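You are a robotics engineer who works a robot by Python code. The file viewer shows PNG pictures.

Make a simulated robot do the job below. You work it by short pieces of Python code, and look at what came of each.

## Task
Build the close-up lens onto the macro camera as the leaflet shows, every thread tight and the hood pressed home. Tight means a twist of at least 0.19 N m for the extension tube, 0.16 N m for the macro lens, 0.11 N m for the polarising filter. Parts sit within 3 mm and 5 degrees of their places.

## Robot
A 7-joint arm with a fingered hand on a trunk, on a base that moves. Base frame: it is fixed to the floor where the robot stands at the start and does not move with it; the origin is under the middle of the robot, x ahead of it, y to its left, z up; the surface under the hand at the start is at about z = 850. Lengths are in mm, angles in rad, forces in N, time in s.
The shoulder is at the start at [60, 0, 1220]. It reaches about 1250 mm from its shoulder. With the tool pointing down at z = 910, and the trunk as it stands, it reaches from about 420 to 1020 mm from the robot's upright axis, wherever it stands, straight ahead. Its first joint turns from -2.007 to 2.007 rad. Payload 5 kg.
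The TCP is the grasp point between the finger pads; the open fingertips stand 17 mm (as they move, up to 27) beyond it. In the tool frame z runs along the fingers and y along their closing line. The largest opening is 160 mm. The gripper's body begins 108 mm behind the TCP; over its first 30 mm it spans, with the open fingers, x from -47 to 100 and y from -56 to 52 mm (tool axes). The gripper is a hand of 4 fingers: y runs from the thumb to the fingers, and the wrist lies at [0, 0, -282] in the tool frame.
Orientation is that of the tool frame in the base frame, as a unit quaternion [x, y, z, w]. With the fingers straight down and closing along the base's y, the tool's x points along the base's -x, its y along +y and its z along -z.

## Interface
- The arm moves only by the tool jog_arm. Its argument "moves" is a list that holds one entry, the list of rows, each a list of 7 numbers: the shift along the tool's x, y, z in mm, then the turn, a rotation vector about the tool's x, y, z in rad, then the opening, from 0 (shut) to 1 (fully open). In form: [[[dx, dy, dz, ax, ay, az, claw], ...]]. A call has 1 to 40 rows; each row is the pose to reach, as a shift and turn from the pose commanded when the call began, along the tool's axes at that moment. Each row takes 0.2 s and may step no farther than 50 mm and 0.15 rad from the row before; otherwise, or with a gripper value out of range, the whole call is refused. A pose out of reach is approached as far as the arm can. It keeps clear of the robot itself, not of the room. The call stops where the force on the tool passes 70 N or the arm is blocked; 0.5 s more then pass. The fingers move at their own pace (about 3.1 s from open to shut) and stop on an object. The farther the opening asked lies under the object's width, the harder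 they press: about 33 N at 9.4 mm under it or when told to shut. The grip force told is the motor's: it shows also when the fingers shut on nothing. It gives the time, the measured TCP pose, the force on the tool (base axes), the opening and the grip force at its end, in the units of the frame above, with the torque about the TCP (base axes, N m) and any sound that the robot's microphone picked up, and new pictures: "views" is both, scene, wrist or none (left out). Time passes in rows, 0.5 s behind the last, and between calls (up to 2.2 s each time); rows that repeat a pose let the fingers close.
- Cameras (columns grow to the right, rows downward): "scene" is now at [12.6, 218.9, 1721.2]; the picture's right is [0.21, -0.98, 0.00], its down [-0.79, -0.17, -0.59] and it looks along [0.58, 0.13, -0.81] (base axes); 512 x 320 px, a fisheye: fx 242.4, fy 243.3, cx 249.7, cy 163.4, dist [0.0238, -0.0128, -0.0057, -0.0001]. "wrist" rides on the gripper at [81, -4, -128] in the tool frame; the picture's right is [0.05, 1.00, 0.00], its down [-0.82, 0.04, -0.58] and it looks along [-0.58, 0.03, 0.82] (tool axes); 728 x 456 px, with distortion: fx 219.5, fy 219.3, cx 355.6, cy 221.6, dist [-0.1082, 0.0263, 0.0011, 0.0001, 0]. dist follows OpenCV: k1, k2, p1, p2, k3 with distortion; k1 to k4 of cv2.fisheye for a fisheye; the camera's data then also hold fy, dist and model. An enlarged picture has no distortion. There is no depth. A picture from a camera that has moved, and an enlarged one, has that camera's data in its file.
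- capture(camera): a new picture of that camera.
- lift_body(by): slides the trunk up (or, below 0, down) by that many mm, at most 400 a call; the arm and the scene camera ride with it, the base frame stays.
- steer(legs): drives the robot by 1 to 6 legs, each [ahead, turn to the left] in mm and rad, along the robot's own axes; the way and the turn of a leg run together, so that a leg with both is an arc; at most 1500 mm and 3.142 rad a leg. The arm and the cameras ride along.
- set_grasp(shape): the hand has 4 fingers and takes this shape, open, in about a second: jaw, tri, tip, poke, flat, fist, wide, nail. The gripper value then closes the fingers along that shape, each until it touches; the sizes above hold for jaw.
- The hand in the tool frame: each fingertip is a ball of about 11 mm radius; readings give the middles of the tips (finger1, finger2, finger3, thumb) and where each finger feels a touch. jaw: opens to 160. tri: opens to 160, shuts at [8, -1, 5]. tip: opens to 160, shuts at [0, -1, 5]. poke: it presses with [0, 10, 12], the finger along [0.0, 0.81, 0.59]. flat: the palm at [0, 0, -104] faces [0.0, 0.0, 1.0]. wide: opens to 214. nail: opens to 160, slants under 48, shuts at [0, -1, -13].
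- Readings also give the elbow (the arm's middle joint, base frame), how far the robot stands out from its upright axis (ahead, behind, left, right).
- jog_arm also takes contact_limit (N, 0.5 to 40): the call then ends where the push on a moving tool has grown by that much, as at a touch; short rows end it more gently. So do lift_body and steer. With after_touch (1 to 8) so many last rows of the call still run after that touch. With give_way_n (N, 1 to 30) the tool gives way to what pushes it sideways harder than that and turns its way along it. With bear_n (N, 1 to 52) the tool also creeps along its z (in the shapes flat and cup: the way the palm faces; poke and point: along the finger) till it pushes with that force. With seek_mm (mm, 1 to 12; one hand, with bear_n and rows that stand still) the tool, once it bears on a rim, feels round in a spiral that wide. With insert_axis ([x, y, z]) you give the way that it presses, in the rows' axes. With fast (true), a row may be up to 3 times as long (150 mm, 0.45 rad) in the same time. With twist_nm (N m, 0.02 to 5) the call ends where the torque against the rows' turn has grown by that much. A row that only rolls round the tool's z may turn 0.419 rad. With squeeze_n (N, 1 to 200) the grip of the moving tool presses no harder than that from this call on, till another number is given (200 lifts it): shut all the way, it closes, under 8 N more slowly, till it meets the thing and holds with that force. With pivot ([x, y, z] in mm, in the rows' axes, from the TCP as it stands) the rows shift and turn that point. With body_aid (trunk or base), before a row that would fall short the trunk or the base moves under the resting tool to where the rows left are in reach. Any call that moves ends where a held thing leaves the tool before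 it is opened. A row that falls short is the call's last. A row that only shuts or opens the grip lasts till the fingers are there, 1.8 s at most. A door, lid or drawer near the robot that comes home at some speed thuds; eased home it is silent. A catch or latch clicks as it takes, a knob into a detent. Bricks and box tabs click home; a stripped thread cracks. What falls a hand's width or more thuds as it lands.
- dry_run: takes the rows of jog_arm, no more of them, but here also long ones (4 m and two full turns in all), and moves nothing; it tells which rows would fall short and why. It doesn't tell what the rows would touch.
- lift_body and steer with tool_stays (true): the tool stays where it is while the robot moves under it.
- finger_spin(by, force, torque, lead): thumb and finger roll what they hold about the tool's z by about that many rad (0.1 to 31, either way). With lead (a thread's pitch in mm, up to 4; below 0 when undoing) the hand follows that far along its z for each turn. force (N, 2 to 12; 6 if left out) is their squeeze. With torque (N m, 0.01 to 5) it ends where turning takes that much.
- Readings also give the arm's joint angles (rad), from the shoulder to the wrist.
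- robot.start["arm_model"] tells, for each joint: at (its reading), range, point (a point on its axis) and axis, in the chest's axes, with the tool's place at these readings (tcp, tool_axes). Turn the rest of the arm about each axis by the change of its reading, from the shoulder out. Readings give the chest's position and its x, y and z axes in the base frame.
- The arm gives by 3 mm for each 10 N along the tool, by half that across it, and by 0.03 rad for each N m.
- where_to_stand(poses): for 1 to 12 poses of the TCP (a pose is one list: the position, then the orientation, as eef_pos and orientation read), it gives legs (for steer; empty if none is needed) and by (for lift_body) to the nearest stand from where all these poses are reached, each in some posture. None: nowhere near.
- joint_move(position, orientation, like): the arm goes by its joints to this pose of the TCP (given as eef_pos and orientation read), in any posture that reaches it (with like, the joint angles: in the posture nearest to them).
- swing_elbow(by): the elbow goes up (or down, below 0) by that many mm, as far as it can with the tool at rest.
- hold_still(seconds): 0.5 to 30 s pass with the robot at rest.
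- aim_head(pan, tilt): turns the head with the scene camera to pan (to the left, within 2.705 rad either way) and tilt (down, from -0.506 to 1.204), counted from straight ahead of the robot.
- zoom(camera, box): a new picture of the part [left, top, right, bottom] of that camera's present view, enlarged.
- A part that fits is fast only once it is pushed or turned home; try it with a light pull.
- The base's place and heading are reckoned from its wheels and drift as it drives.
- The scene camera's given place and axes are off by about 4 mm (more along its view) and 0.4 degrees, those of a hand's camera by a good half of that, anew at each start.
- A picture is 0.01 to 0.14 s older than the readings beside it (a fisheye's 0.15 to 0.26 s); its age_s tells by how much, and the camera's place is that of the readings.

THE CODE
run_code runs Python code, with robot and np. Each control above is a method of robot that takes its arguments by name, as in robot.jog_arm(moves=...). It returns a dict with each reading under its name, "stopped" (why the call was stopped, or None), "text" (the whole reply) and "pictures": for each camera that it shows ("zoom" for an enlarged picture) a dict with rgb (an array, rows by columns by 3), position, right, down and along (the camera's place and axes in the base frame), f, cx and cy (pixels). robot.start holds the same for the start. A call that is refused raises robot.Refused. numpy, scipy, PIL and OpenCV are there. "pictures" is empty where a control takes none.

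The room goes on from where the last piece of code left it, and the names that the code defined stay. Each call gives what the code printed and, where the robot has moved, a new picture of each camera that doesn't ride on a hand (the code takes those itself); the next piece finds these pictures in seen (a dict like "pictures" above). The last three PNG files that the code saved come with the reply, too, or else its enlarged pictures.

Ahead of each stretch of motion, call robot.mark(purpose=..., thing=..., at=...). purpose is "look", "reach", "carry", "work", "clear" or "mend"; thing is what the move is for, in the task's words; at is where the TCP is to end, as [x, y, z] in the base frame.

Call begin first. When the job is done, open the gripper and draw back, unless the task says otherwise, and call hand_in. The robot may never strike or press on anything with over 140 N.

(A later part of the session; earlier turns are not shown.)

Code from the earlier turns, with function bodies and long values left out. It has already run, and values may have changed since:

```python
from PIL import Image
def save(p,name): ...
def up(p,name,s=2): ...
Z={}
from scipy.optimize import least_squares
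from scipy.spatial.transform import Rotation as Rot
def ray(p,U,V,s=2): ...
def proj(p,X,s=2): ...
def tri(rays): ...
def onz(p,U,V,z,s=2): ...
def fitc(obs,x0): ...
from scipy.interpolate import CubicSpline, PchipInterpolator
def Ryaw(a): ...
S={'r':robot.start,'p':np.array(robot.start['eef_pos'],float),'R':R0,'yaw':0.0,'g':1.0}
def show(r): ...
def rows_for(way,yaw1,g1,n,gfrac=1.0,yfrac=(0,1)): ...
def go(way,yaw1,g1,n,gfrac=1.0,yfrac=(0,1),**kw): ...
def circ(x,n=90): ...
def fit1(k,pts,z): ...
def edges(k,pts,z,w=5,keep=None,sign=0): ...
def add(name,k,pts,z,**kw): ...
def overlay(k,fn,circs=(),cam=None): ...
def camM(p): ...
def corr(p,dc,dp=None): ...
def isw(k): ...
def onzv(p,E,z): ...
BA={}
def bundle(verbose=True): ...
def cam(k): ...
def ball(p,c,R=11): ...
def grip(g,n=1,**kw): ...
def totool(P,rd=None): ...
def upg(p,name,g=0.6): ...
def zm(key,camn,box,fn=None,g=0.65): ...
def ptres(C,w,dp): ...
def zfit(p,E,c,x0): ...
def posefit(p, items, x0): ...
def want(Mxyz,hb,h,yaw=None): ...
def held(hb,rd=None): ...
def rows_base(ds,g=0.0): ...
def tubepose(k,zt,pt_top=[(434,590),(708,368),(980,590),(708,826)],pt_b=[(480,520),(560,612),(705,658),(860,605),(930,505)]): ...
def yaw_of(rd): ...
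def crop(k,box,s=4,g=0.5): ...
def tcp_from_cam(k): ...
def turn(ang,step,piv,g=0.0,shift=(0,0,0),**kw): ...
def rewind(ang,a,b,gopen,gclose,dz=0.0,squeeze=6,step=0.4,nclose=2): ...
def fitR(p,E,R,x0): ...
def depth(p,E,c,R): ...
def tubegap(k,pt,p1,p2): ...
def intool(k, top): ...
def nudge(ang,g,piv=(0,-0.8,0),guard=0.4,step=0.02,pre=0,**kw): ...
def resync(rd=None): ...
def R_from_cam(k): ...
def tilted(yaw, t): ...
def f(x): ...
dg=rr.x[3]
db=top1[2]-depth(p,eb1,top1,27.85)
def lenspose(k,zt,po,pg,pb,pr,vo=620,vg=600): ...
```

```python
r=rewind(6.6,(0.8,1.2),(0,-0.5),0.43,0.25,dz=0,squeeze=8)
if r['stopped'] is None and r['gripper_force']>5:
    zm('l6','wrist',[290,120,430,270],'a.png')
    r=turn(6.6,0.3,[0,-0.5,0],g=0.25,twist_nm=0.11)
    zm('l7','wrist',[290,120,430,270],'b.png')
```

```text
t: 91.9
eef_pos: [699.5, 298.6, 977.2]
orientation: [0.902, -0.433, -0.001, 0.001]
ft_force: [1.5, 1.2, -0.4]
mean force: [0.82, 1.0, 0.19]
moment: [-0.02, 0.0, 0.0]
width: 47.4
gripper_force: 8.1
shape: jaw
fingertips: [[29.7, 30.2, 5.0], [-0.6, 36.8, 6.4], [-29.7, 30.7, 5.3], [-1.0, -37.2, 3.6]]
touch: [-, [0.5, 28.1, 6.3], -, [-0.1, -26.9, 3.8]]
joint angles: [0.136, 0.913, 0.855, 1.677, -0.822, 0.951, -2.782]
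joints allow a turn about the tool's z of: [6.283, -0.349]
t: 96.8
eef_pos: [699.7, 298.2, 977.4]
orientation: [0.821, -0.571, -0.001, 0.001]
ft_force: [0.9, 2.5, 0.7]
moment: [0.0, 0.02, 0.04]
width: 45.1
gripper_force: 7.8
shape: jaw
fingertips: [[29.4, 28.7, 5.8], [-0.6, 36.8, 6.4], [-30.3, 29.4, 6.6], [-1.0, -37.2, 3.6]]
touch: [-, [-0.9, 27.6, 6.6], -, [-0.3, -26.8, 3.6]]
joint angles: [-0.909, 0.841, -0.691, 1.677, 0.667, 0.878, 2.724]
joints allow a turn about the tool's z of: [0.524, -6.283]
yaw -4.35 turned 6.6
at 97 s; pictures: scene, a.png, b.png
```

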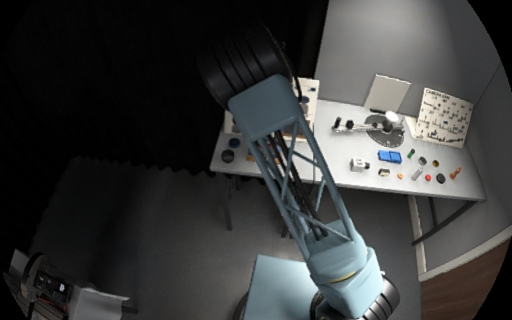

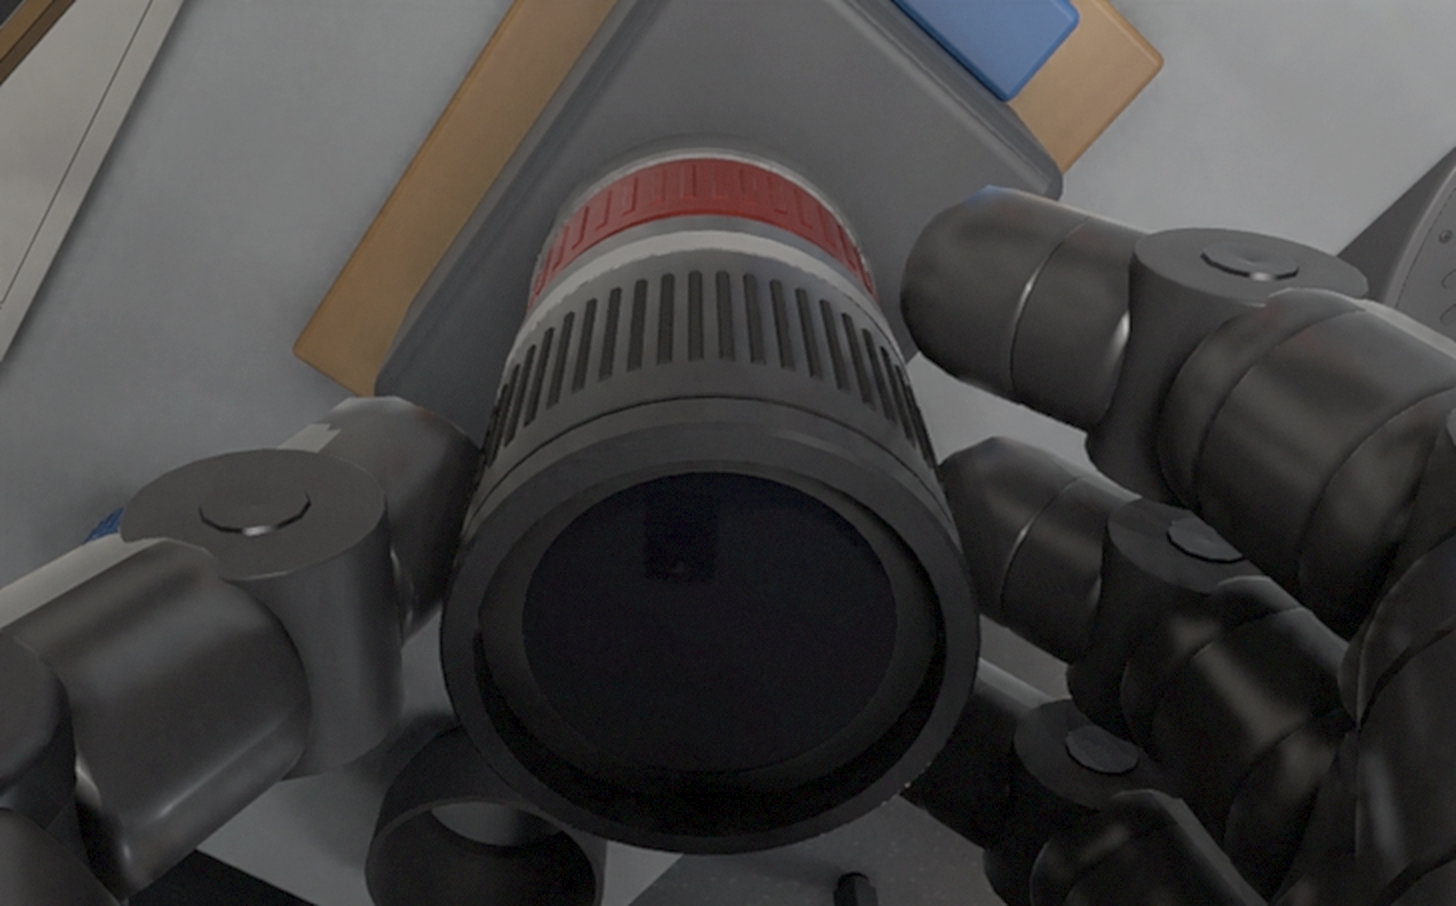

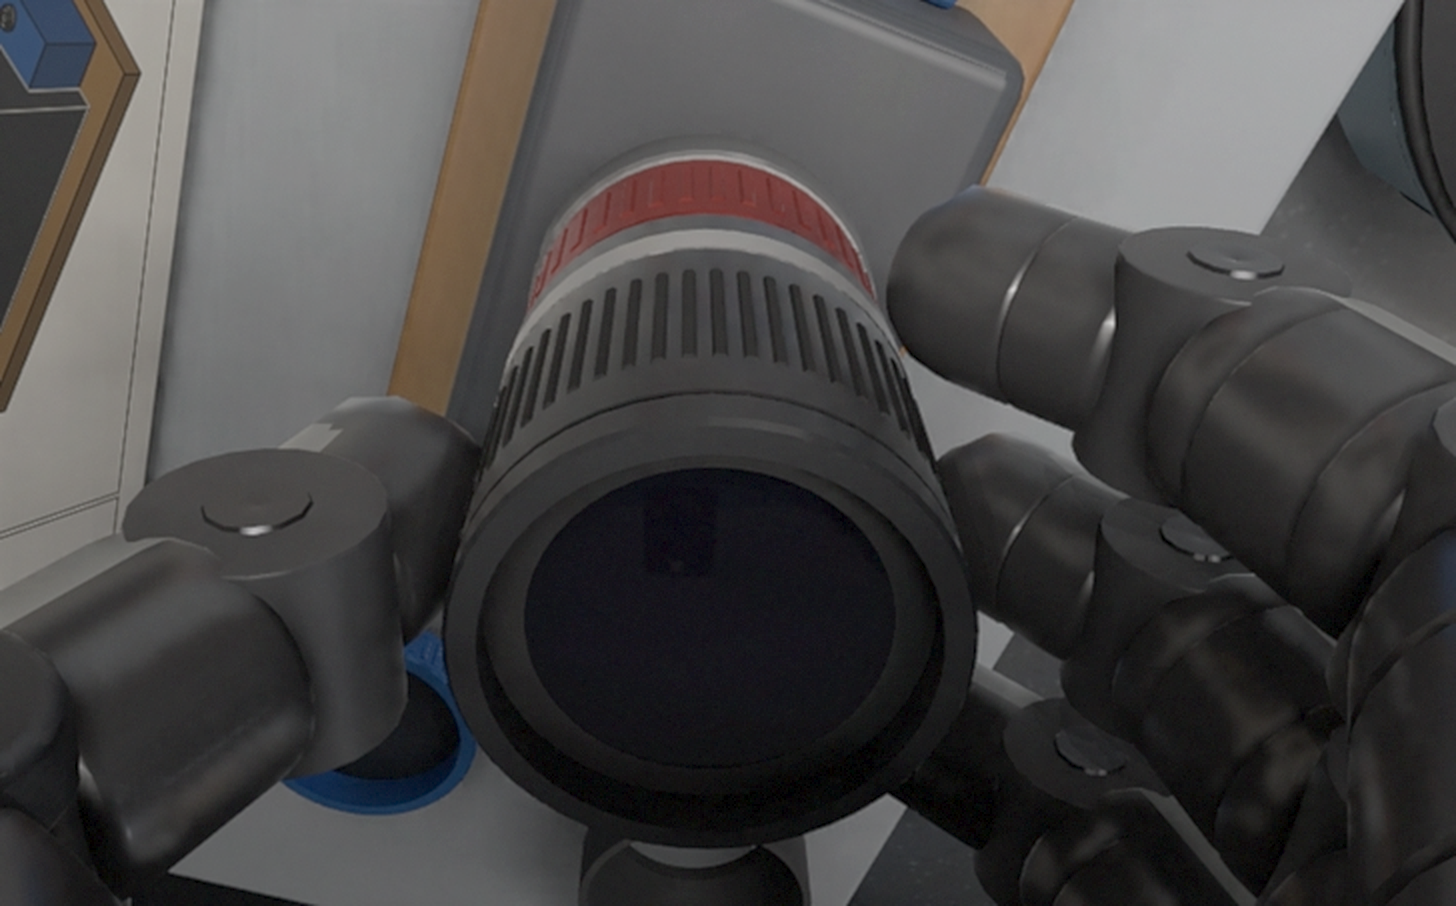

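```python
x=lenspose('l7',999,[(444,632),(545,795),(710,846),(884,790),(978,632)],[(525,612),(604,495),(710,468),(822,498),(895,612)],[(555,279),(625,229),(705,213),(775,224),(815,242)],[(570,215),(625,173),(700,159),(770,173),(825,213)])
r=rewind(6.6,(0.2,-0.2),(0,-0.3),0.43,0.25,dz=0.5,squeeze=8)
if r['stopped'] is None and r['gripper_force']>5:
    r=turn(6.6,0.25,[0,-0.3,0],g=0.25,twist_nm=0.11)
    zm('l8','wrist',[290,120,430,270],'b.png')
```

```text
l7c 51 [699.58 295.67 999.    27.78] 0.05
l7c 52 [699.49 295.72 994.    19.88] 0.02
l7c 24 [699.62 295.59 941.    27.69] 0.02
top [699.5  295.73 998.79] tilt [-0.04 -0.14] 0.042 bottom [699.55 295.9  932.79] tool [ 0.14  0.17 44.01] [  0.36   0.38 -21.99]
l7c 28 [699.61 295.81 912.5   26.74] 0.02
tube [699.55 295.95] lens top above tube foot if coaxial 86.15284933608473
t: 103.5
eef_pos: [699.7, 298.2, 977.0]
orientation: [0.902, -0.432, 0.0, 0.002]
ft_force: [2.8, 0.5, -0.3]
mean force: [1.8, 1.07, -0.14]
moment: [-0.01, 0.0, 0.01]
width: 45.7
gripper_force: 7.5
shape: jaw
fingertips: [[30.2, 30.4, 6.3], [-0.6, 36.8, 6.4], [-30.3, 29.4, 6.6], [-1.0, -37.2, 3.6]]
touch: [-, [-0.1, 27.9, 7.2], -, [1.0, -26.9, 3.4]]
joint angles: [0.136, 0.915, 0.857, 1.676, -0.829, 0.955, -2.779]
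joints allow a turn about the tool's z of: [6.283, -0.349]
t: 109.4
eef_pos: [700.1, 297.6, 977.3]
orientation: [0.822, -0.569, -0.001, -0.001]
ft_force: [0.8, 2.0, 0.6]
moment: [0.07, 0.03, 0.1]
width: 45.6
gripper_force: 7.7
shape: jaw
fingertips: [[30.3, 29.0, 5.8], [-0.6, 36.8, 6.4], [-29.9, 28.6, 5.9], [-1.0, -37.2, 3.6]]
touch: [-, [0.1, 29.4, 6.8], -, [0.1, -26.4, 4.0]]
joint angles: [-0.906, 0.838, -0.686, 1.677, 0.665, 0.873, 2.719]
joints allow a turn about the tool's z of: [0.524, -6.283]
yaw -4.35 turned 6.6
at 109 s; pictures: scene, b.png
```

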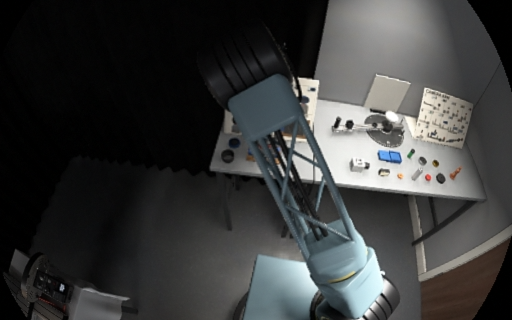

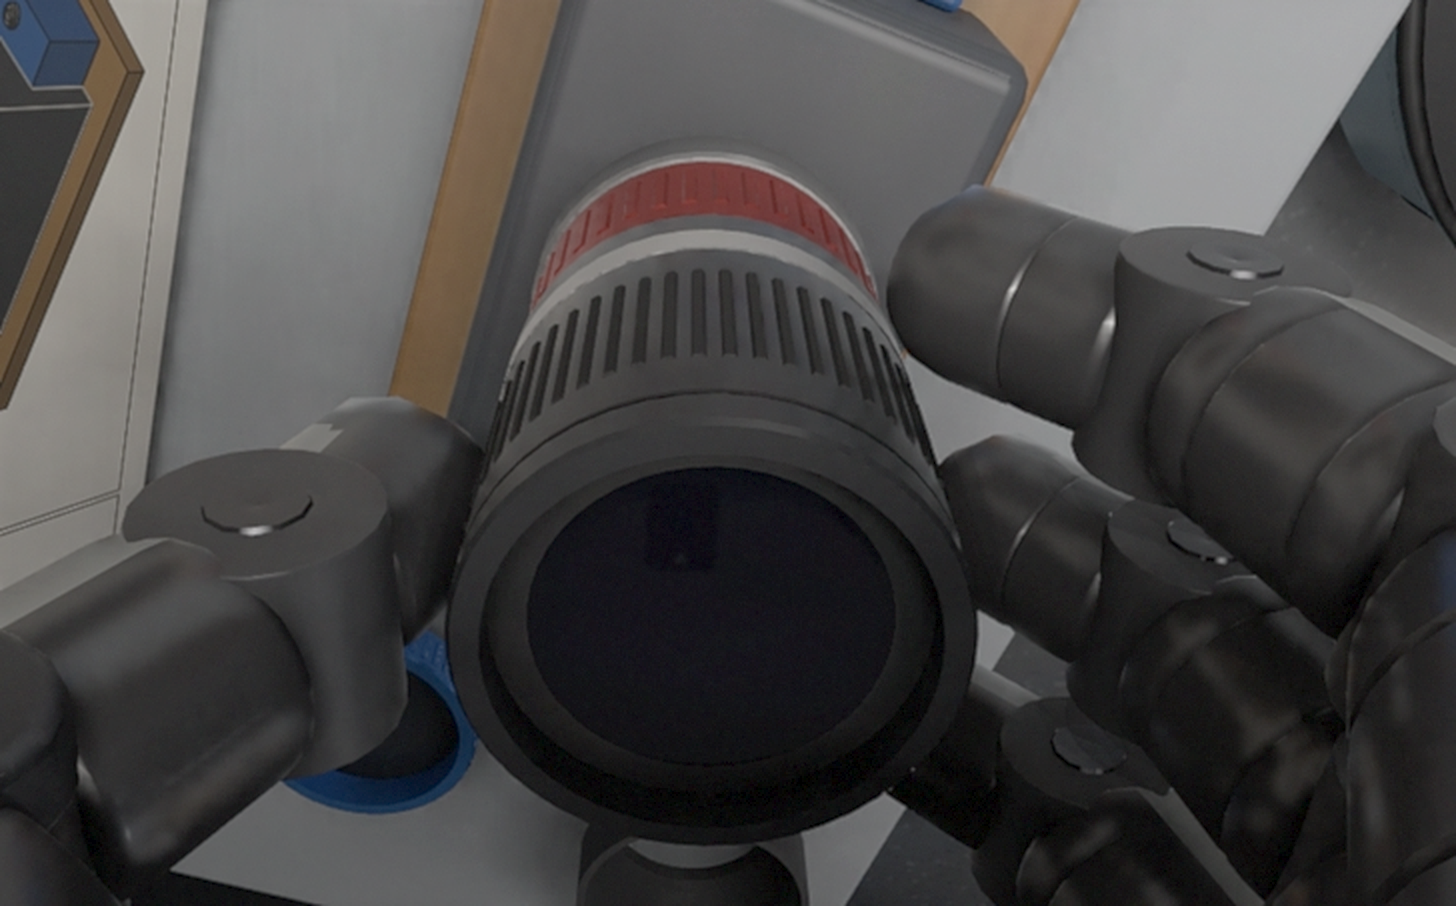

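```python
x=lenspose('l8',998,[(447,630),(547,792),(712,843),(884,787),(978,630)],[(528,610),(606,494),(712,467),(822,497),(895,610)],[(557,280),(627,230),(707,214),(777,225),(817,243)],[(572,217),(627,175),(702,161),(772,175),(827,215)])
r=nudge(0.15,0.22,piv=(0,-0.1,0),guard=0.14,step=0.03,pre=1,squeeze_n=12)
zm('l9','wrist',[290,120,430,270])
Image.fromarray(np.vstack([crop('l8',(560,140,860,370),s=3,g=0.6),crop('l9',(560,140,860,370),s=3,g=0.6)])).save('a.png')
```

```text
l8c 52 [698.9  296.96 998.    27.85] 0.05
l8c 53 [698.88 296.91 993.    19.91] 0.02
l8c 22 [698.76 297.12 940.    28.05] 0.04
top [698.97 296.75 998.1 ] tilt [ 0.07 -0.26] 0.048 bottom [698.89 297.05 932.1 ] tool [-0.11  0.49 44.81] [  0.03   0.55 -21.19]
l8c 27 [698.88 297.05 912.5   26.73] 0.02
tube [698.82 297.19] lens top above tube foot if coaxial 85.00621274193713
t: 111.0
eef_pos: [699.4, 299.6, 976.4]
orientation: [0.798, -0.603, -0.001, 0.001]
ft_force: [2.3, 0.4, 1.3]
moment: [-0.03, 0.04, 0.11]
width: 45.3
gripper_force: 12.0
shape: jaw
fingertips: [[30.0, 24.9, 4.6], [-0.6, 36.8, 6.4], [-30.0, 26.9, 6.4], [-0.2, -35.8, 4.3]]
touch: [-, [0.2, 29.2, 7.1], -, [-0.2, -25.7, 3.9]]
joint angles: [-0.918, 0.848, -0.703, 1.674, 0.681, 0.881, 2.796]
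joints allow a turn about the tool's z of: [0.524, -6.283]
stopped in row 5: the torque grew by the amount asked; the commanded pose is now the measured one
yaw -4.436
at 111 s; pictures: scene, a.png
```

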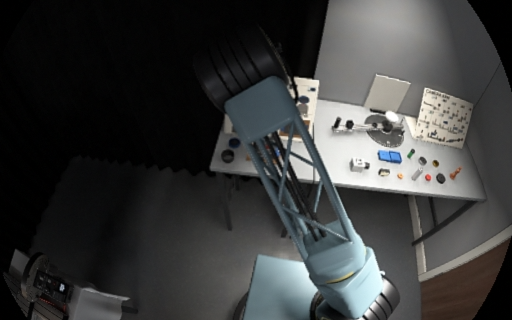

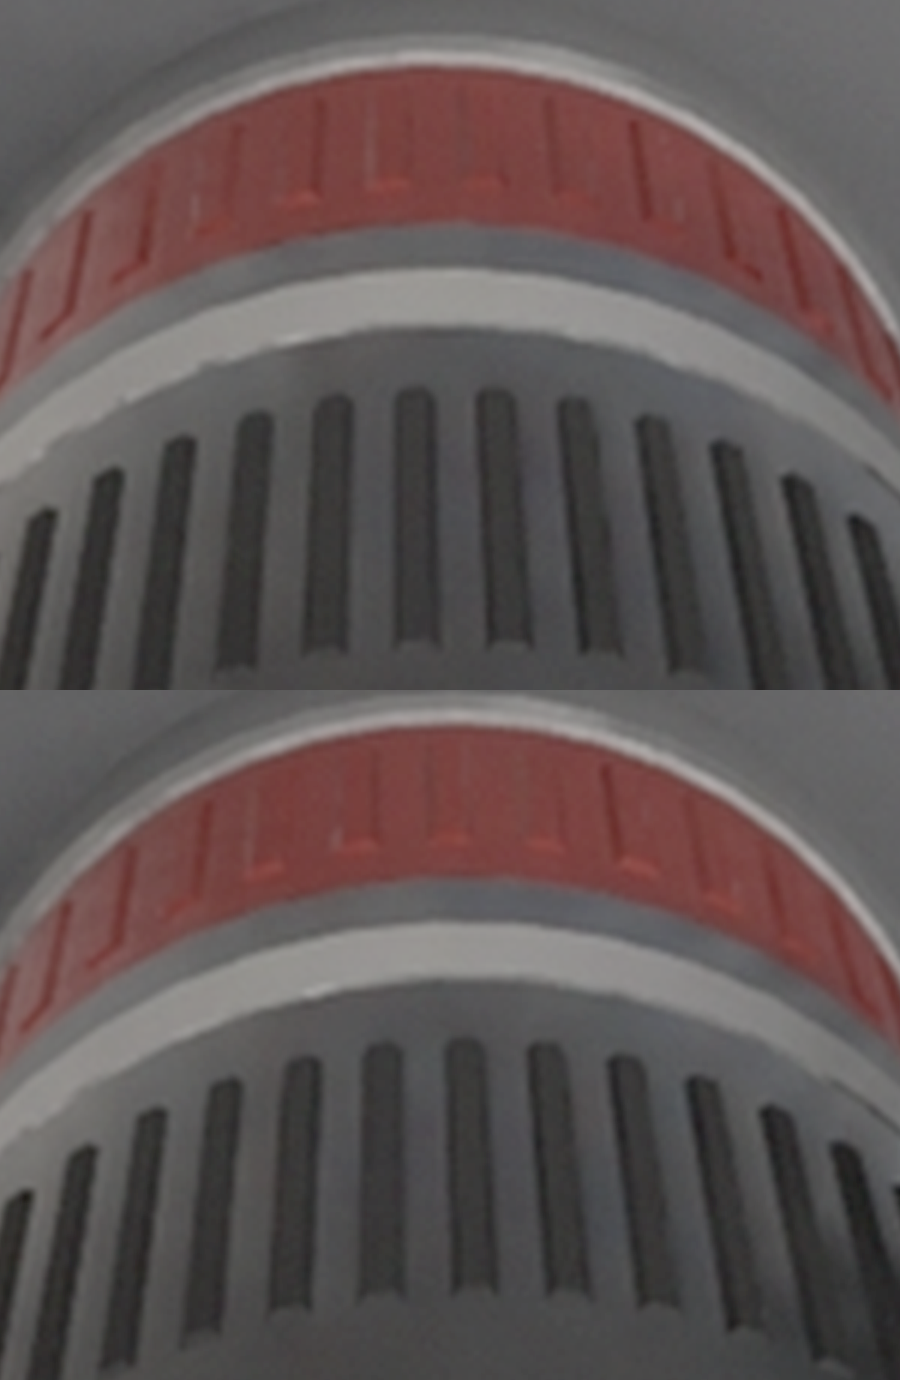

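```python
r=nudge(0.06,0.22,piv=(0,-0.1,0),guard=0.25,step=0.02)
zm('l10','wrist',[290,120,430,270])
Image.fromarray(np.vstack([crop('l9',(560,140,860,370),s=3,g=0.6),crop('l10',(560,140,860,370),s=3,g=0.6)])).save('a.png')
```

```text
t: 111.9
eef_pos: [699.5, 299.8, 976.4]
orientation: [0.783, -0.621, 0.0, 0.002]
ft_force: [0.9, 2.1, 0.6]
moment: [0.04, 0.07, 0.25]
width: 45.3
gripper_force: 12.0
shape: jaw
fingertips: [[30.0, 24.9, 4.6], [-0.6, 36.8, 6.4], [-30.0, 26.9, 6.4], [-0.2, -35.8, 4.3]]
touch: [-, [-1.5, 29.4, 7.0], -, [1.3, -25.6, 4.3]]
joint angles: [-0.925, 0.853, -0.714, 1.672, 0.688, 0.89, 2.84]
joints allow a turn about the tool's z of: [0.349, -6.283]
yaw -4.483
at 112 s; pictures: scene, a.png
```

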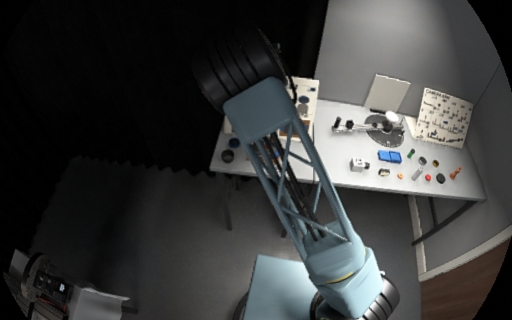

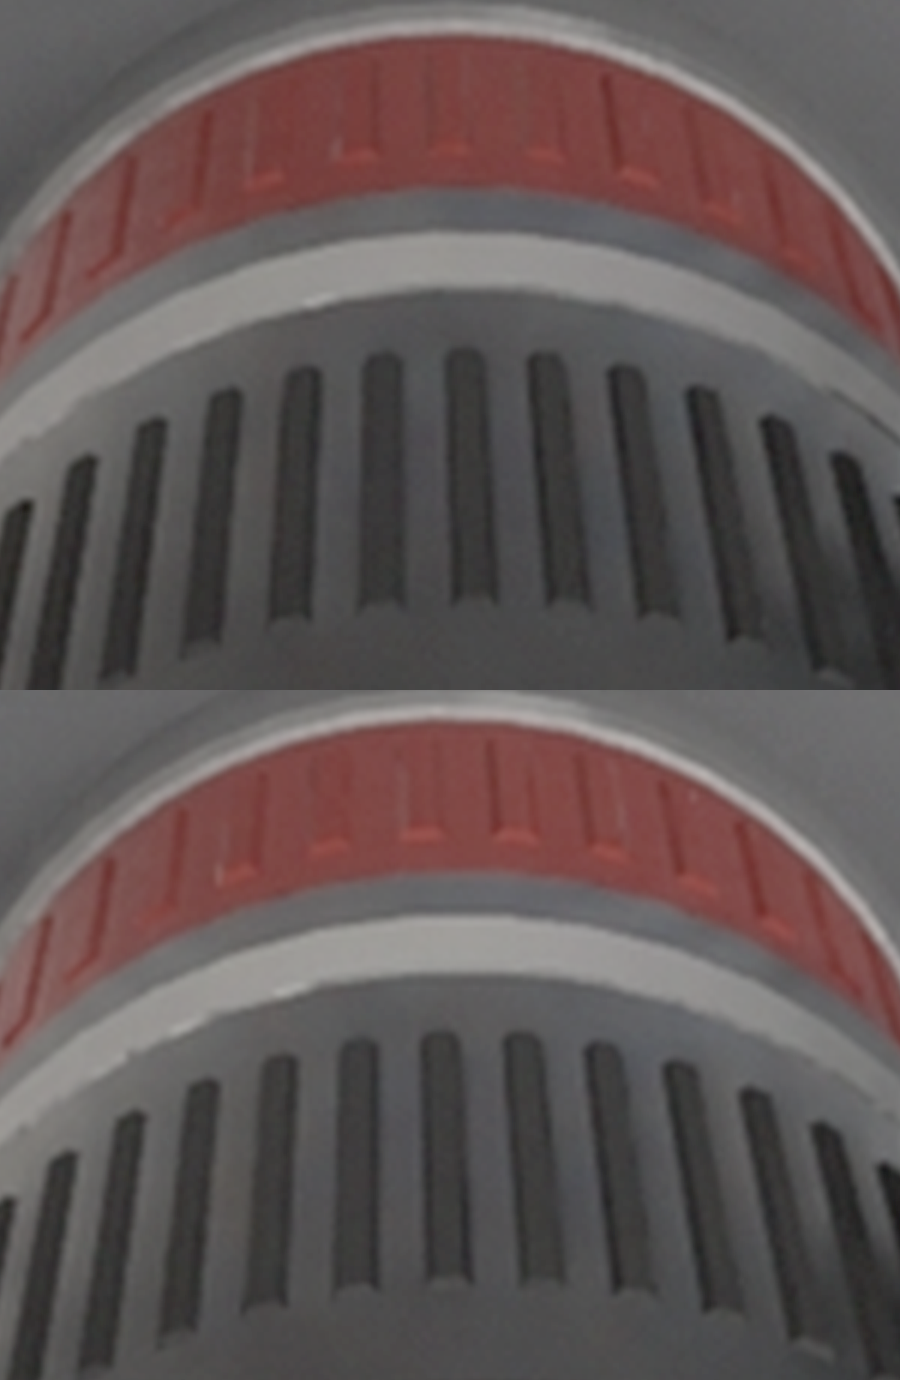

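```python
def est_pose(keys):
    P=np.mean([tcp_from_cam(k) for k in keys]+[Z[k]['read']['eef_pos'] for k in keys],axis=0)
    T=np.mean([R_from_cam(k).apply([0,0,-1])[:2] for k in keys]+[Rot.from_quat(Z[k]['read']['orientation']).apply([0,0,-1])[:2] for k in keys],axis=0)*1000
    return P,T
P,T=est_pose(['l9','l10']); print(P,T,S['yaw'])
S['p']=P; S['R']=tilted(S['yaw'],T)
def rows_for(way,yaw1,g1,n,gfrac=1.0,yfrac=(0,1),level=True):
    P=np.array([S['p']]+[np.array(w,float) for w in way])
    L=np.r_[0,np.cumsum(np.linalg.norm(np.diff(P,axis=0),axis=1)+1e-6)]
    sp=PchipInterpolator(L/L[-1],P); rows=[]
    lev=S['R'].inv()*Ryaw(S['yaw'])
    for i in range(1,n+1):
        t=i/n; s=0.4*t+0.6*(3*t*t-2*t**3)
        ty=np.clip((t-yfrac[0])/(yfrac[1]-yfrac[0]),0,1); sy=0.7*ty+0.3*(3*ty*ty-2*ty**3)
        a=-(yaw1-S['yaw'])*sy
        rv=np.array([0,0,a]) if (abs(yaw1-S['yaw'])>3.0 or not level) else (lev*Rot.from_rotvec([0,0,a])).as_rotvec()
        rows.append([*S['R'].inv().apply(sp(s)-S['p']),*rv,float(S['g']+(g1-S['g'])*min(1,t/gfrac))])
    return [[float(v) for v in r] for r in rows]
robot.mark(purpose="clear",thing="macro lens",at=[700,298,1028])
S['g']=0.47; y1=S['yaw']+0.3
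rows=[[0,0,0,0,0,0,0.42]]+rows_for([(P[0],P[1],1028)],y1,0.47,4,yfrac=(0.2,1))
r=robot.jog_arm(moves=[rows],views="none"); S.update(r=r,p=np.array([P[0],P[1],1028.]),yaw=y1,R=Ryaw(y1)); show(r)
zm('u2','wrist',[290,100,430,250],'a.png')
yf=0.35; F=np.r_[BA['C']['filt_in'][:2],905]-Ryaw(yf).apply([0,-0.5,0])
way=[(708,345,1040),(722,420,1012),(F[0],F[1],955),F]
robot.mark(purpose="reach",thing="polarising filter",at=[float(F[0]),float(F[1]),868])
rows=rows_for(way,yf,0.47,20,yfrac=(0,0.72)); A=np.array(rows); print(np.abs(np.diff(A[:,5])).max(),np.linalg.norm(np.diff(A[:,:3],axis=0),axis=1).max())
print(np.c_[S['R'].apply(A[:,:3])+S['p'],S['yaw']-A[:,5]])
print(robot.dry_run(moves=[rows])['text'])
```

```text
[699.8  298.97 976.66] [1.34 1.98] -4.495793946317112
t: 114.4
eef_pos: [699.6, 299.1, 1029.9]
orientation: [0.864, -0.504, 0.002, -0.003]
ft_force: [-0.3, 0.2, -0.5]
moment: [-0.01, 0.02, 0.0]
width: 74.1
gripper_force: 0.1
shape: jaw
fingertips: [[30.3, 47.0, 5.4], [-0.3, 48.5, 6.7], [-30.1, 47.8, 6.1], [0.2, -50.5, 4.2]]
joint angles: [-0.913, 0.764, -0.693, 1.665, 0.585, 0.927, 2.623]
joints allow a turn about the tool's z of: [0.698, -6.283]
0.3625571737501989 16.71168417589354
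[[ 700.79  304.62 1030.62   -3.96]
 [ 702.11  312.14 1033.65   -3.68]
 [ 703.73  321.29 1036.6    -3.38]
 [ 705.62  331.83 1038.92   -3.05]
 [ 707.73  343.52 1039.99   -2.71]
 [ 710.15  356.71 1039.14   -2.36]
 [ 712.95  371.72 1036.08   -2.  ]
 [ 715.9   387.36 1031.     -1.63]
 [ 718.69  402.18 1024.31   -1.27]
 [ 721.01  414.58 1016.62   -0.93]
 [ 722.62  423.45 1008.08   -0.59]
 [ 724.03  431.33  995.53   -0.28]
 [ 725.18  437.79  980.46    0.  ]
 [ 725.88  441.76  965.26    0.26]
 [ 726.04  442.69  951.81    0.35]
 [ 726.04  442.69  939.7     0.35]
 [ 726.04  442.69  928.68    0.35]
 [ 726.04  442.69  919.03    0.35]
 [ 726.04  442.69  911.04    0.35]
 [ 726.04  442.69  905.      0.35]]
every row is in reach
fingertips at the last pose, as now bent (base frame): [[682.0, 476.0, 899.0], [710.0, 487.0, 898.0], [738.0, 498.0, 899.0], [743.0, 395.0, 901.0]]
at 114 s; pictures: scene, a.png
```

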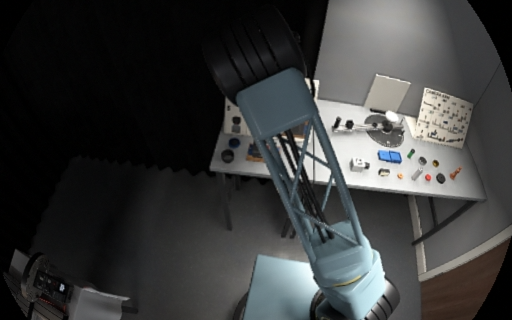

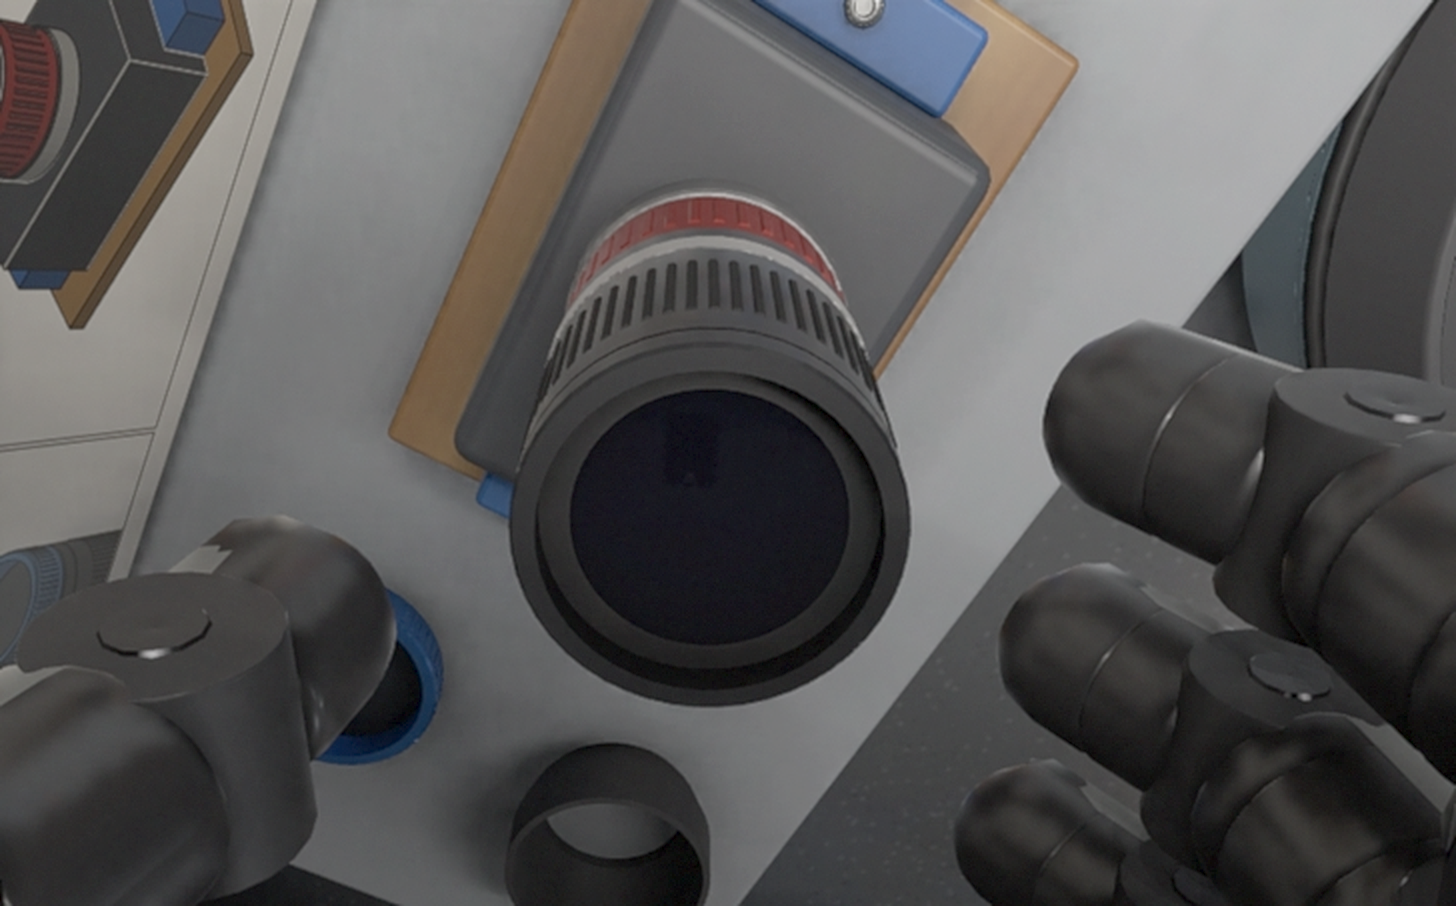

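```python
try:
    r=go(way,yf,0.47,20,yfrac=(0,0.72),views="none"); show(r)
    zm('f1','wrist',[290,130,430,260],'a.png')
    r1=robot.capture(camera='wrist'); up(r1['pictures']['wrist'],'b.png')
except robot.Refused as ex: print(ex)
```

```text
row 1 steps farther than a row can; nothing moved
at 114 s; pictures: scene
```

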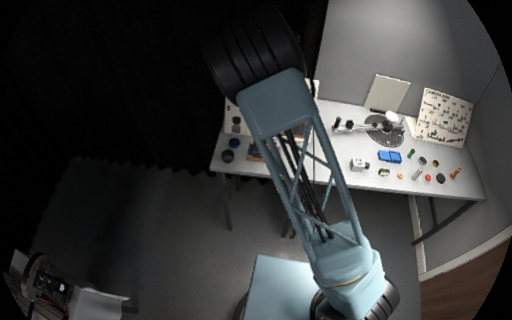

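```python
r=go(way,yf,0.47,20,yfrac=(0,0.72),views="none",fast=True); show(r)
zm('f1','wrist',[290,130,430,260],'a.png')
r1=robot.capture(camera='wrist'); up(r1['pictures']['wrist'],'b.png')
```

```text
t: 118.9
eef_pos: [726.9, 441.4, 904.5]
orientation: [-0.172, 0.985, 0.0, 0.002]
ft_force: [-0.3, -0.5, -0.1]
moment: [0.04, -0.01, 0.02]
width: 74.2
gripper_force: 0.0
shape: jaw
fingertips: [[30.3, 47.0, 5.4], [-0.3, 48.5, 6.7], [-30.1, 47.8, 6.1], [0.2, -50.5, 4.2]]
joint angles: [-0.384, 0.99, 0.337, 1.365, -0.379, 0.848, -1.087]
joints allow a turn about the tool's z of: [4.887, -2.269]
at 119 s; pictures: scene, a.png, b.png
```

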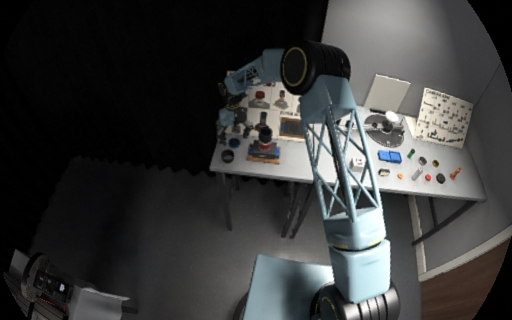

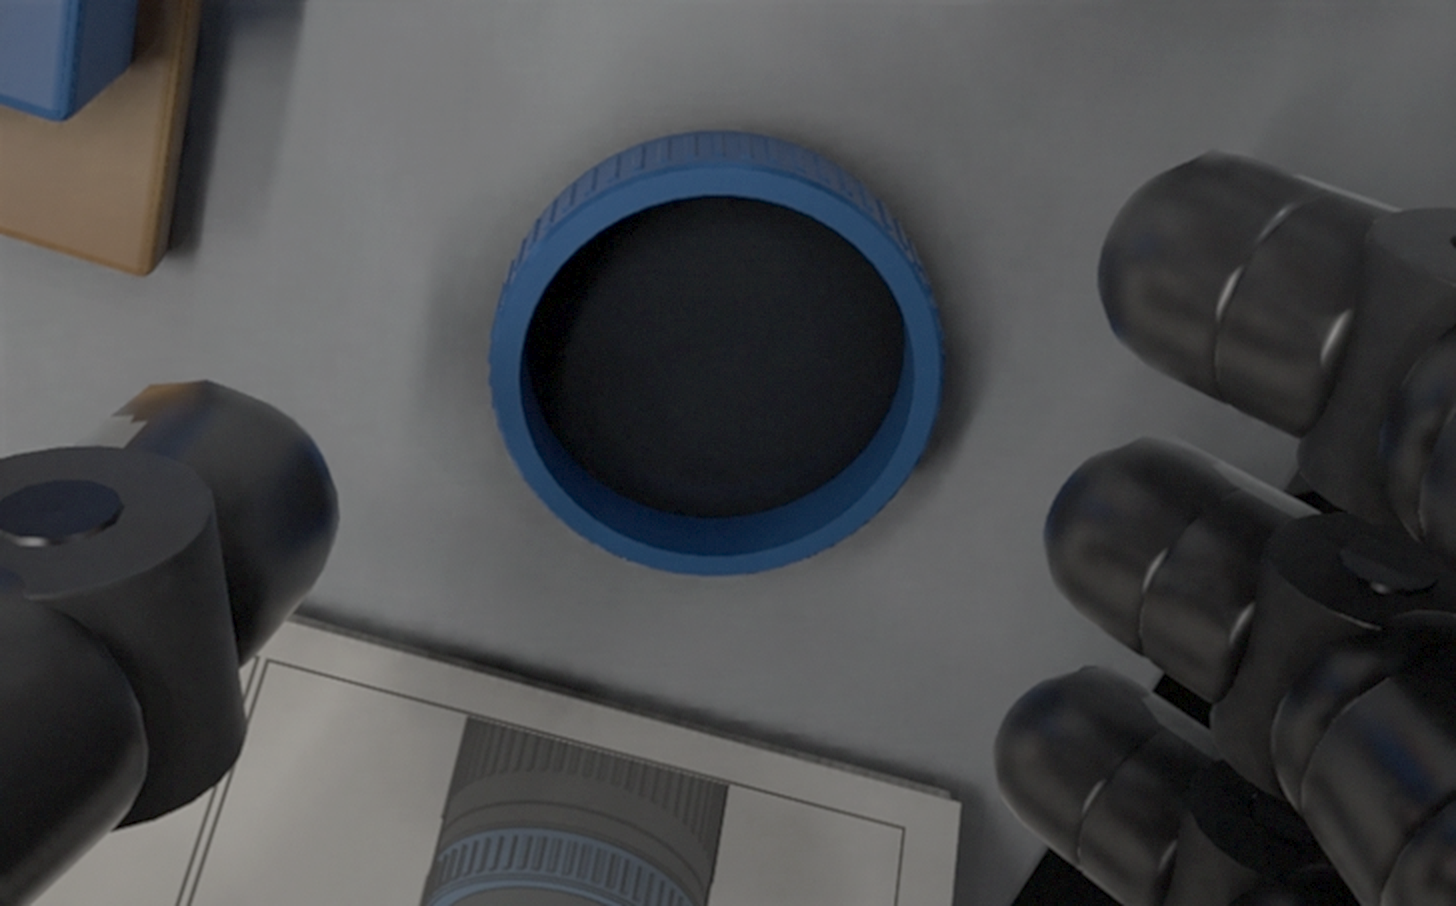

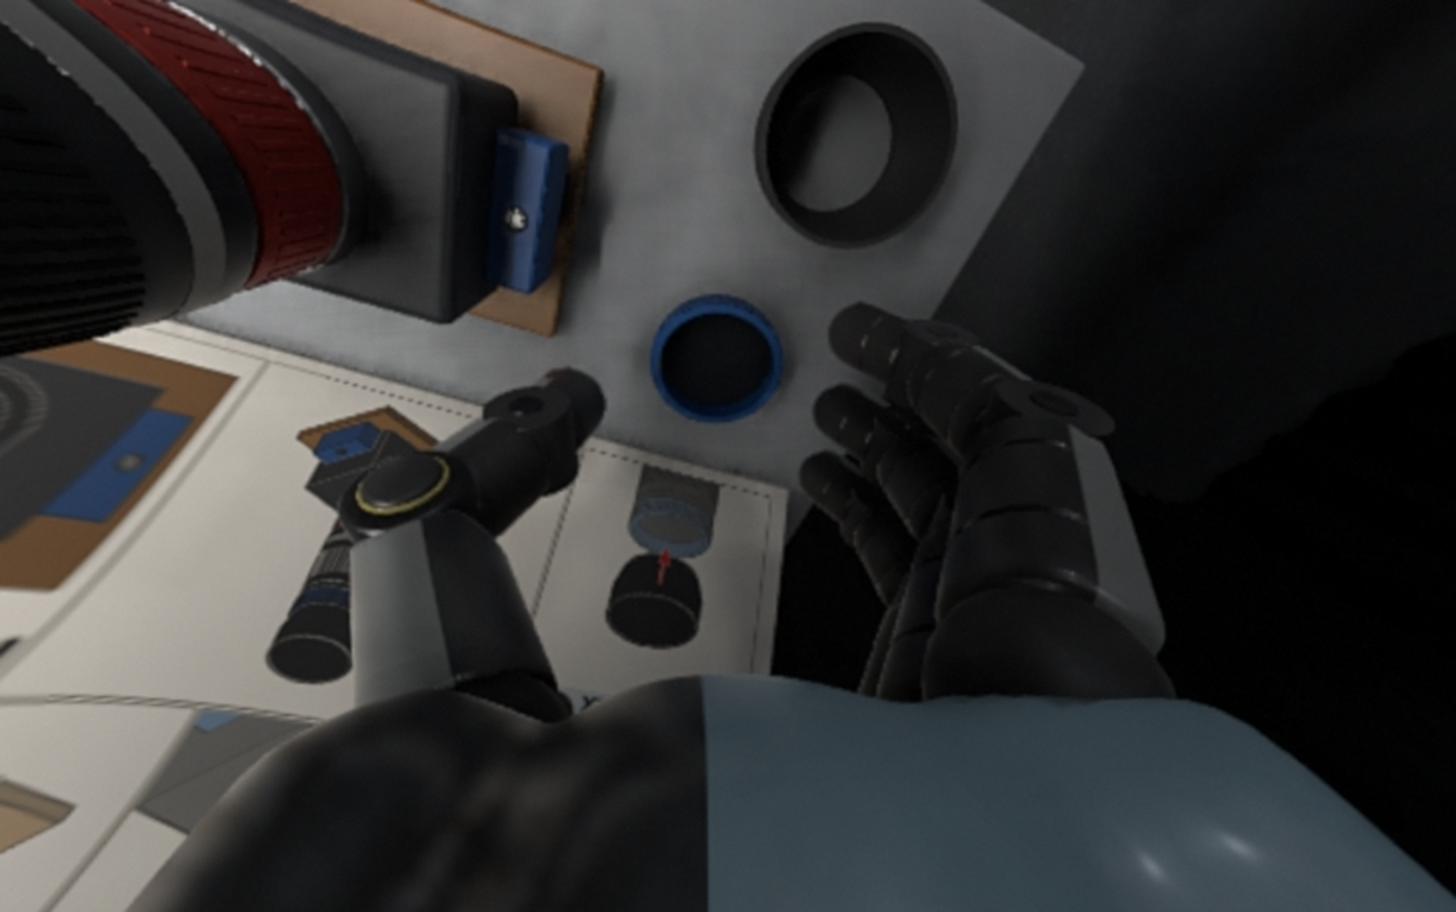

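```python
Z['f1c']=cam('f1'); p=Z['f1c']
Ef=edges('f1c',[(520,370),(717,195),(914,370),(717,555)],866.4,w=5)
ftop=fitR(p,Ef,24.15,[726,442,866]); print(ftop,intool('f1',ftop))
Eg=edges('f1c',[(560,445),(640,503),(717,518),(800,502),(870,450)],857,w=5,keep=lambda u,v:v>440)
print('glass depth',ftop[2]-depth(p,Eg,ftop,24.15))
Eo=edges('f1c',[(495,420),(600,546),(717,575),(850,535),(940,420)],866,w=4,keep=lambda u,v:v>430); print('outer',np.median(np.hypot(*(onzv(p,Eo,ftop[2]-0.5)[:,:2]-ftop[:2]).T)))
Eb=edges('f1c',[(570,182),(640,143),(717,130),(800,145),(865,182)],854,w=4,keep=lambda u,v:v<185)
for R in (27.5,27.85): print('bottom depth',R,ftop[2]-depth(p,Eb,ftop,R))
zm('f1H','wrist',[365,0,495,135],'a.png')
zm('f1S','wrist',[0,0,230,190],'b.png')
print(tcp_from_cam('f1'),R_from_cam('f1').apply([0,0,-1])*1000)
```

```text
f1c 120 [725.59 441.6  866.4   24.09] 0.03
[725.77 441.69 866.  ] [ 0.87  2.2  38.26]
f1c 39 [725.35 441.45 857.    24.07] 0.04
glass depth 9.922675637689622
f1c 51 [725.42 441.59 866.    27.59] 0.07
outer 27.559563712749704
f1c 25 [725.51 441.61 854.    27.65] 0.03
bottom depth 27.5 13.492063143674955
bottom depth 27.85 12.17132780930308
[727.84 440.09 904.62] [  -0.53    1.6  1000.  ]
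at 119 s; pictures: a.png, b.png
```

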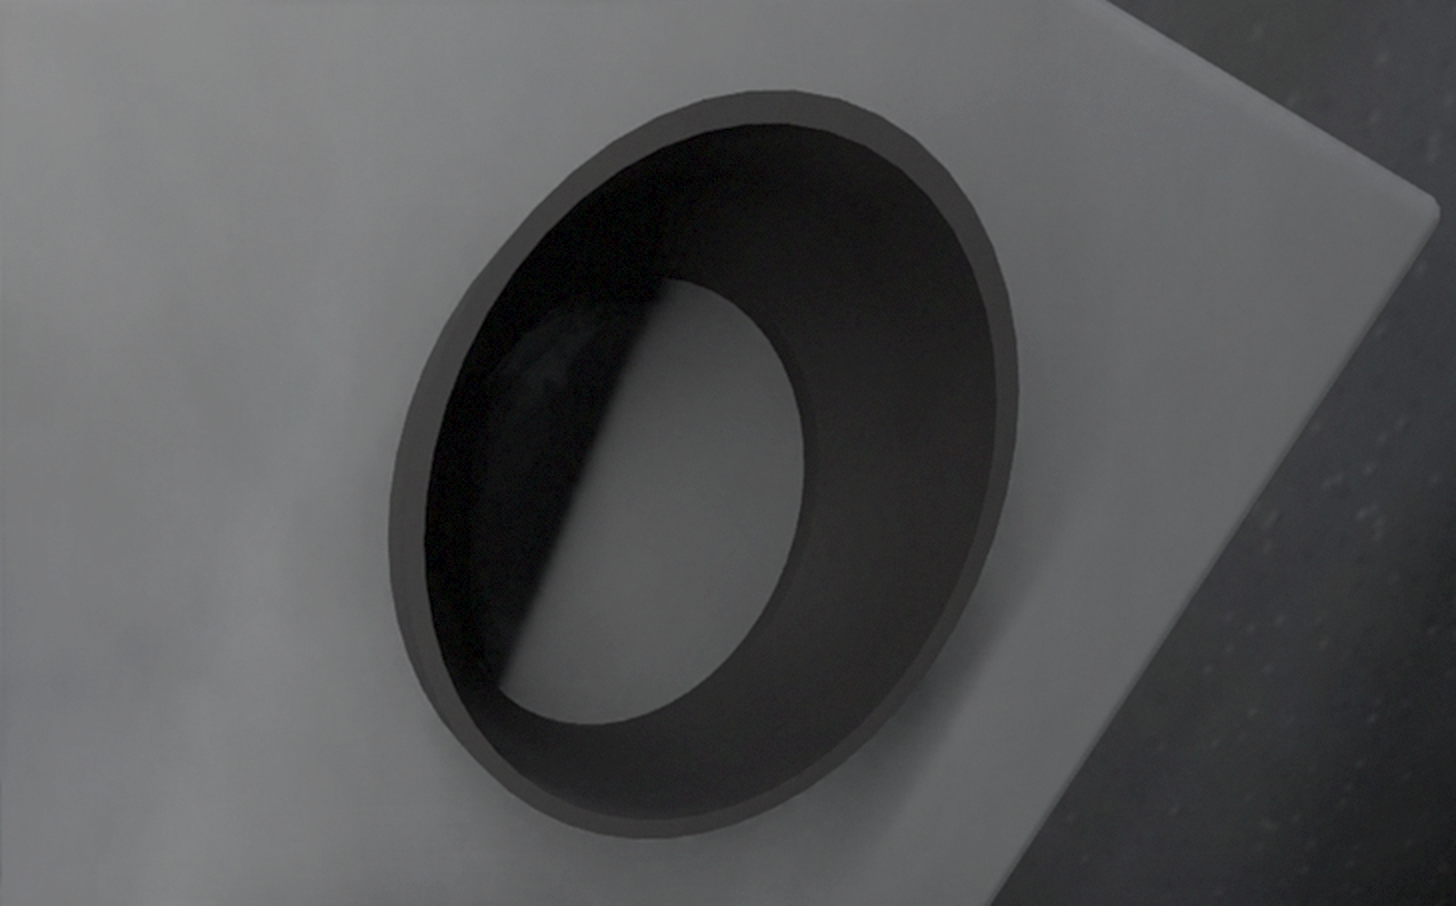

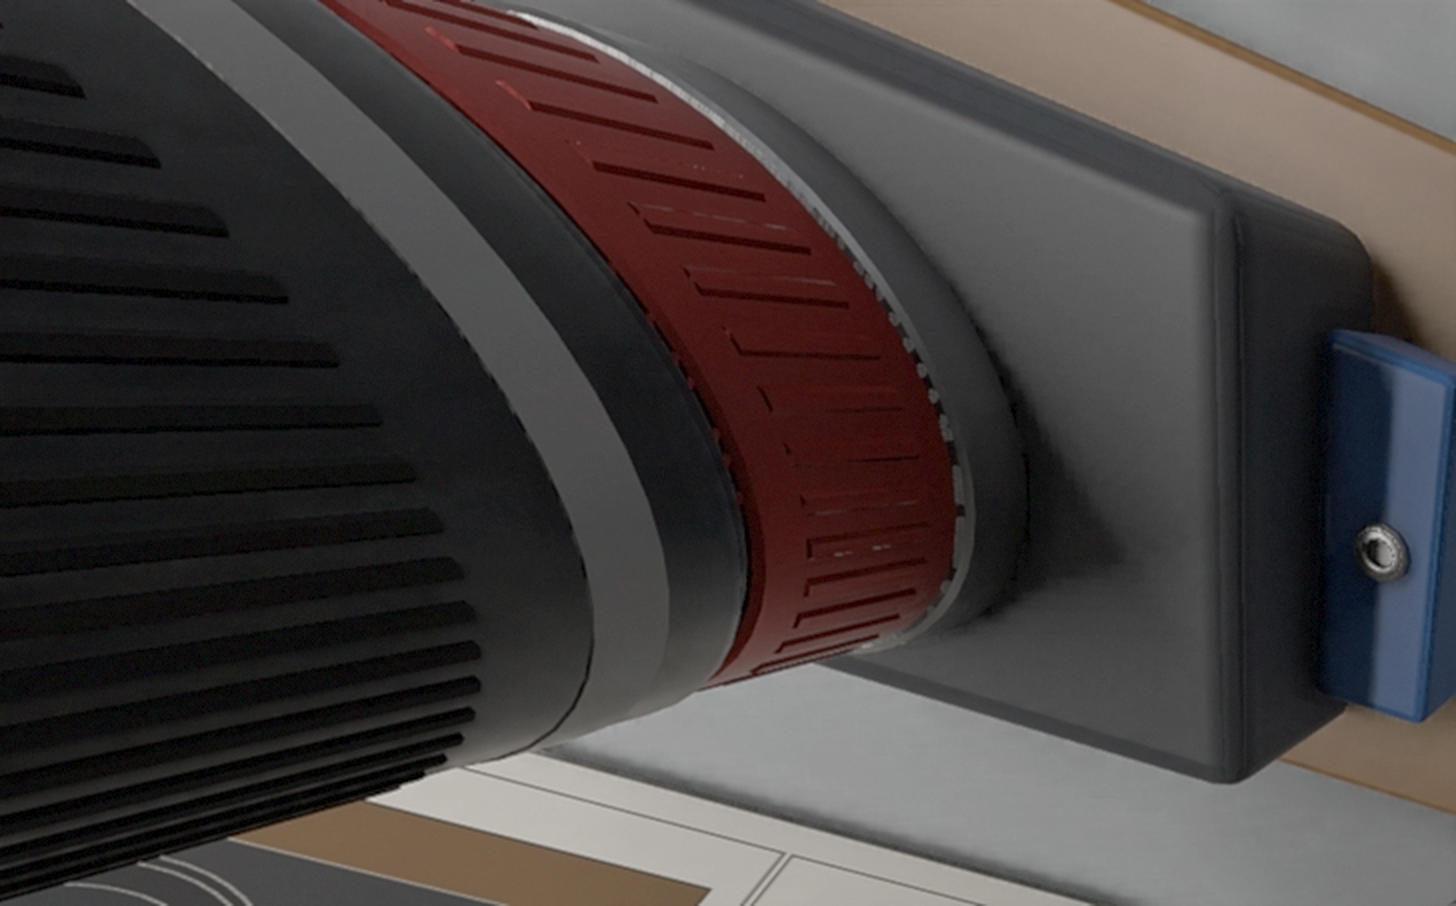

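```python
zs=[6,14,22,29,33,35,36.3,37.6,38.9,40.2,41.5]
rows=[[0.8*min(1,(i+1)/2),2.0*min(1,(i+1)/2),z,0,0,0,0.47] for i,z in enumerate(zs)]+[[0.8,2.0,40.8,0,0,0,0.47]]
r=robot.jog_arm(moves=[rows],contact_limit=2.5,after_touch=1,views="none"); S['r']=r; show(r)
zm('f2','wrist',[290,130,430,260],'a.png')
Z['f2c']=cam('f2')
```

```text
t: 122.0
eef_pos: [725.5, 443.9, 870.0]
orientation: [-0.172, 0.985, 0.001, 0.001]
ft_force: [-0.3, 0.3, -0.6]
moment: [0.01, 0.01, 0.01]
width: 74.3
gripper_force: 0.1
shape: jaw
fingertips: [[30.3, 47.0, 5.4], [-0.3, 48.5, 6.7], [-30.1, 47.8, 6.1], [0.2, -50.5, 4.2]]
joint angles: [-0.394, 1.035, 0.325, 1.356, -0.389, 0.81, -1.079]
joints allow a turn about the tool's z of: [4.887, -2.269]
a touch in row 9; it went on from row 12
at 122 s; pictures: scene, a.png
```

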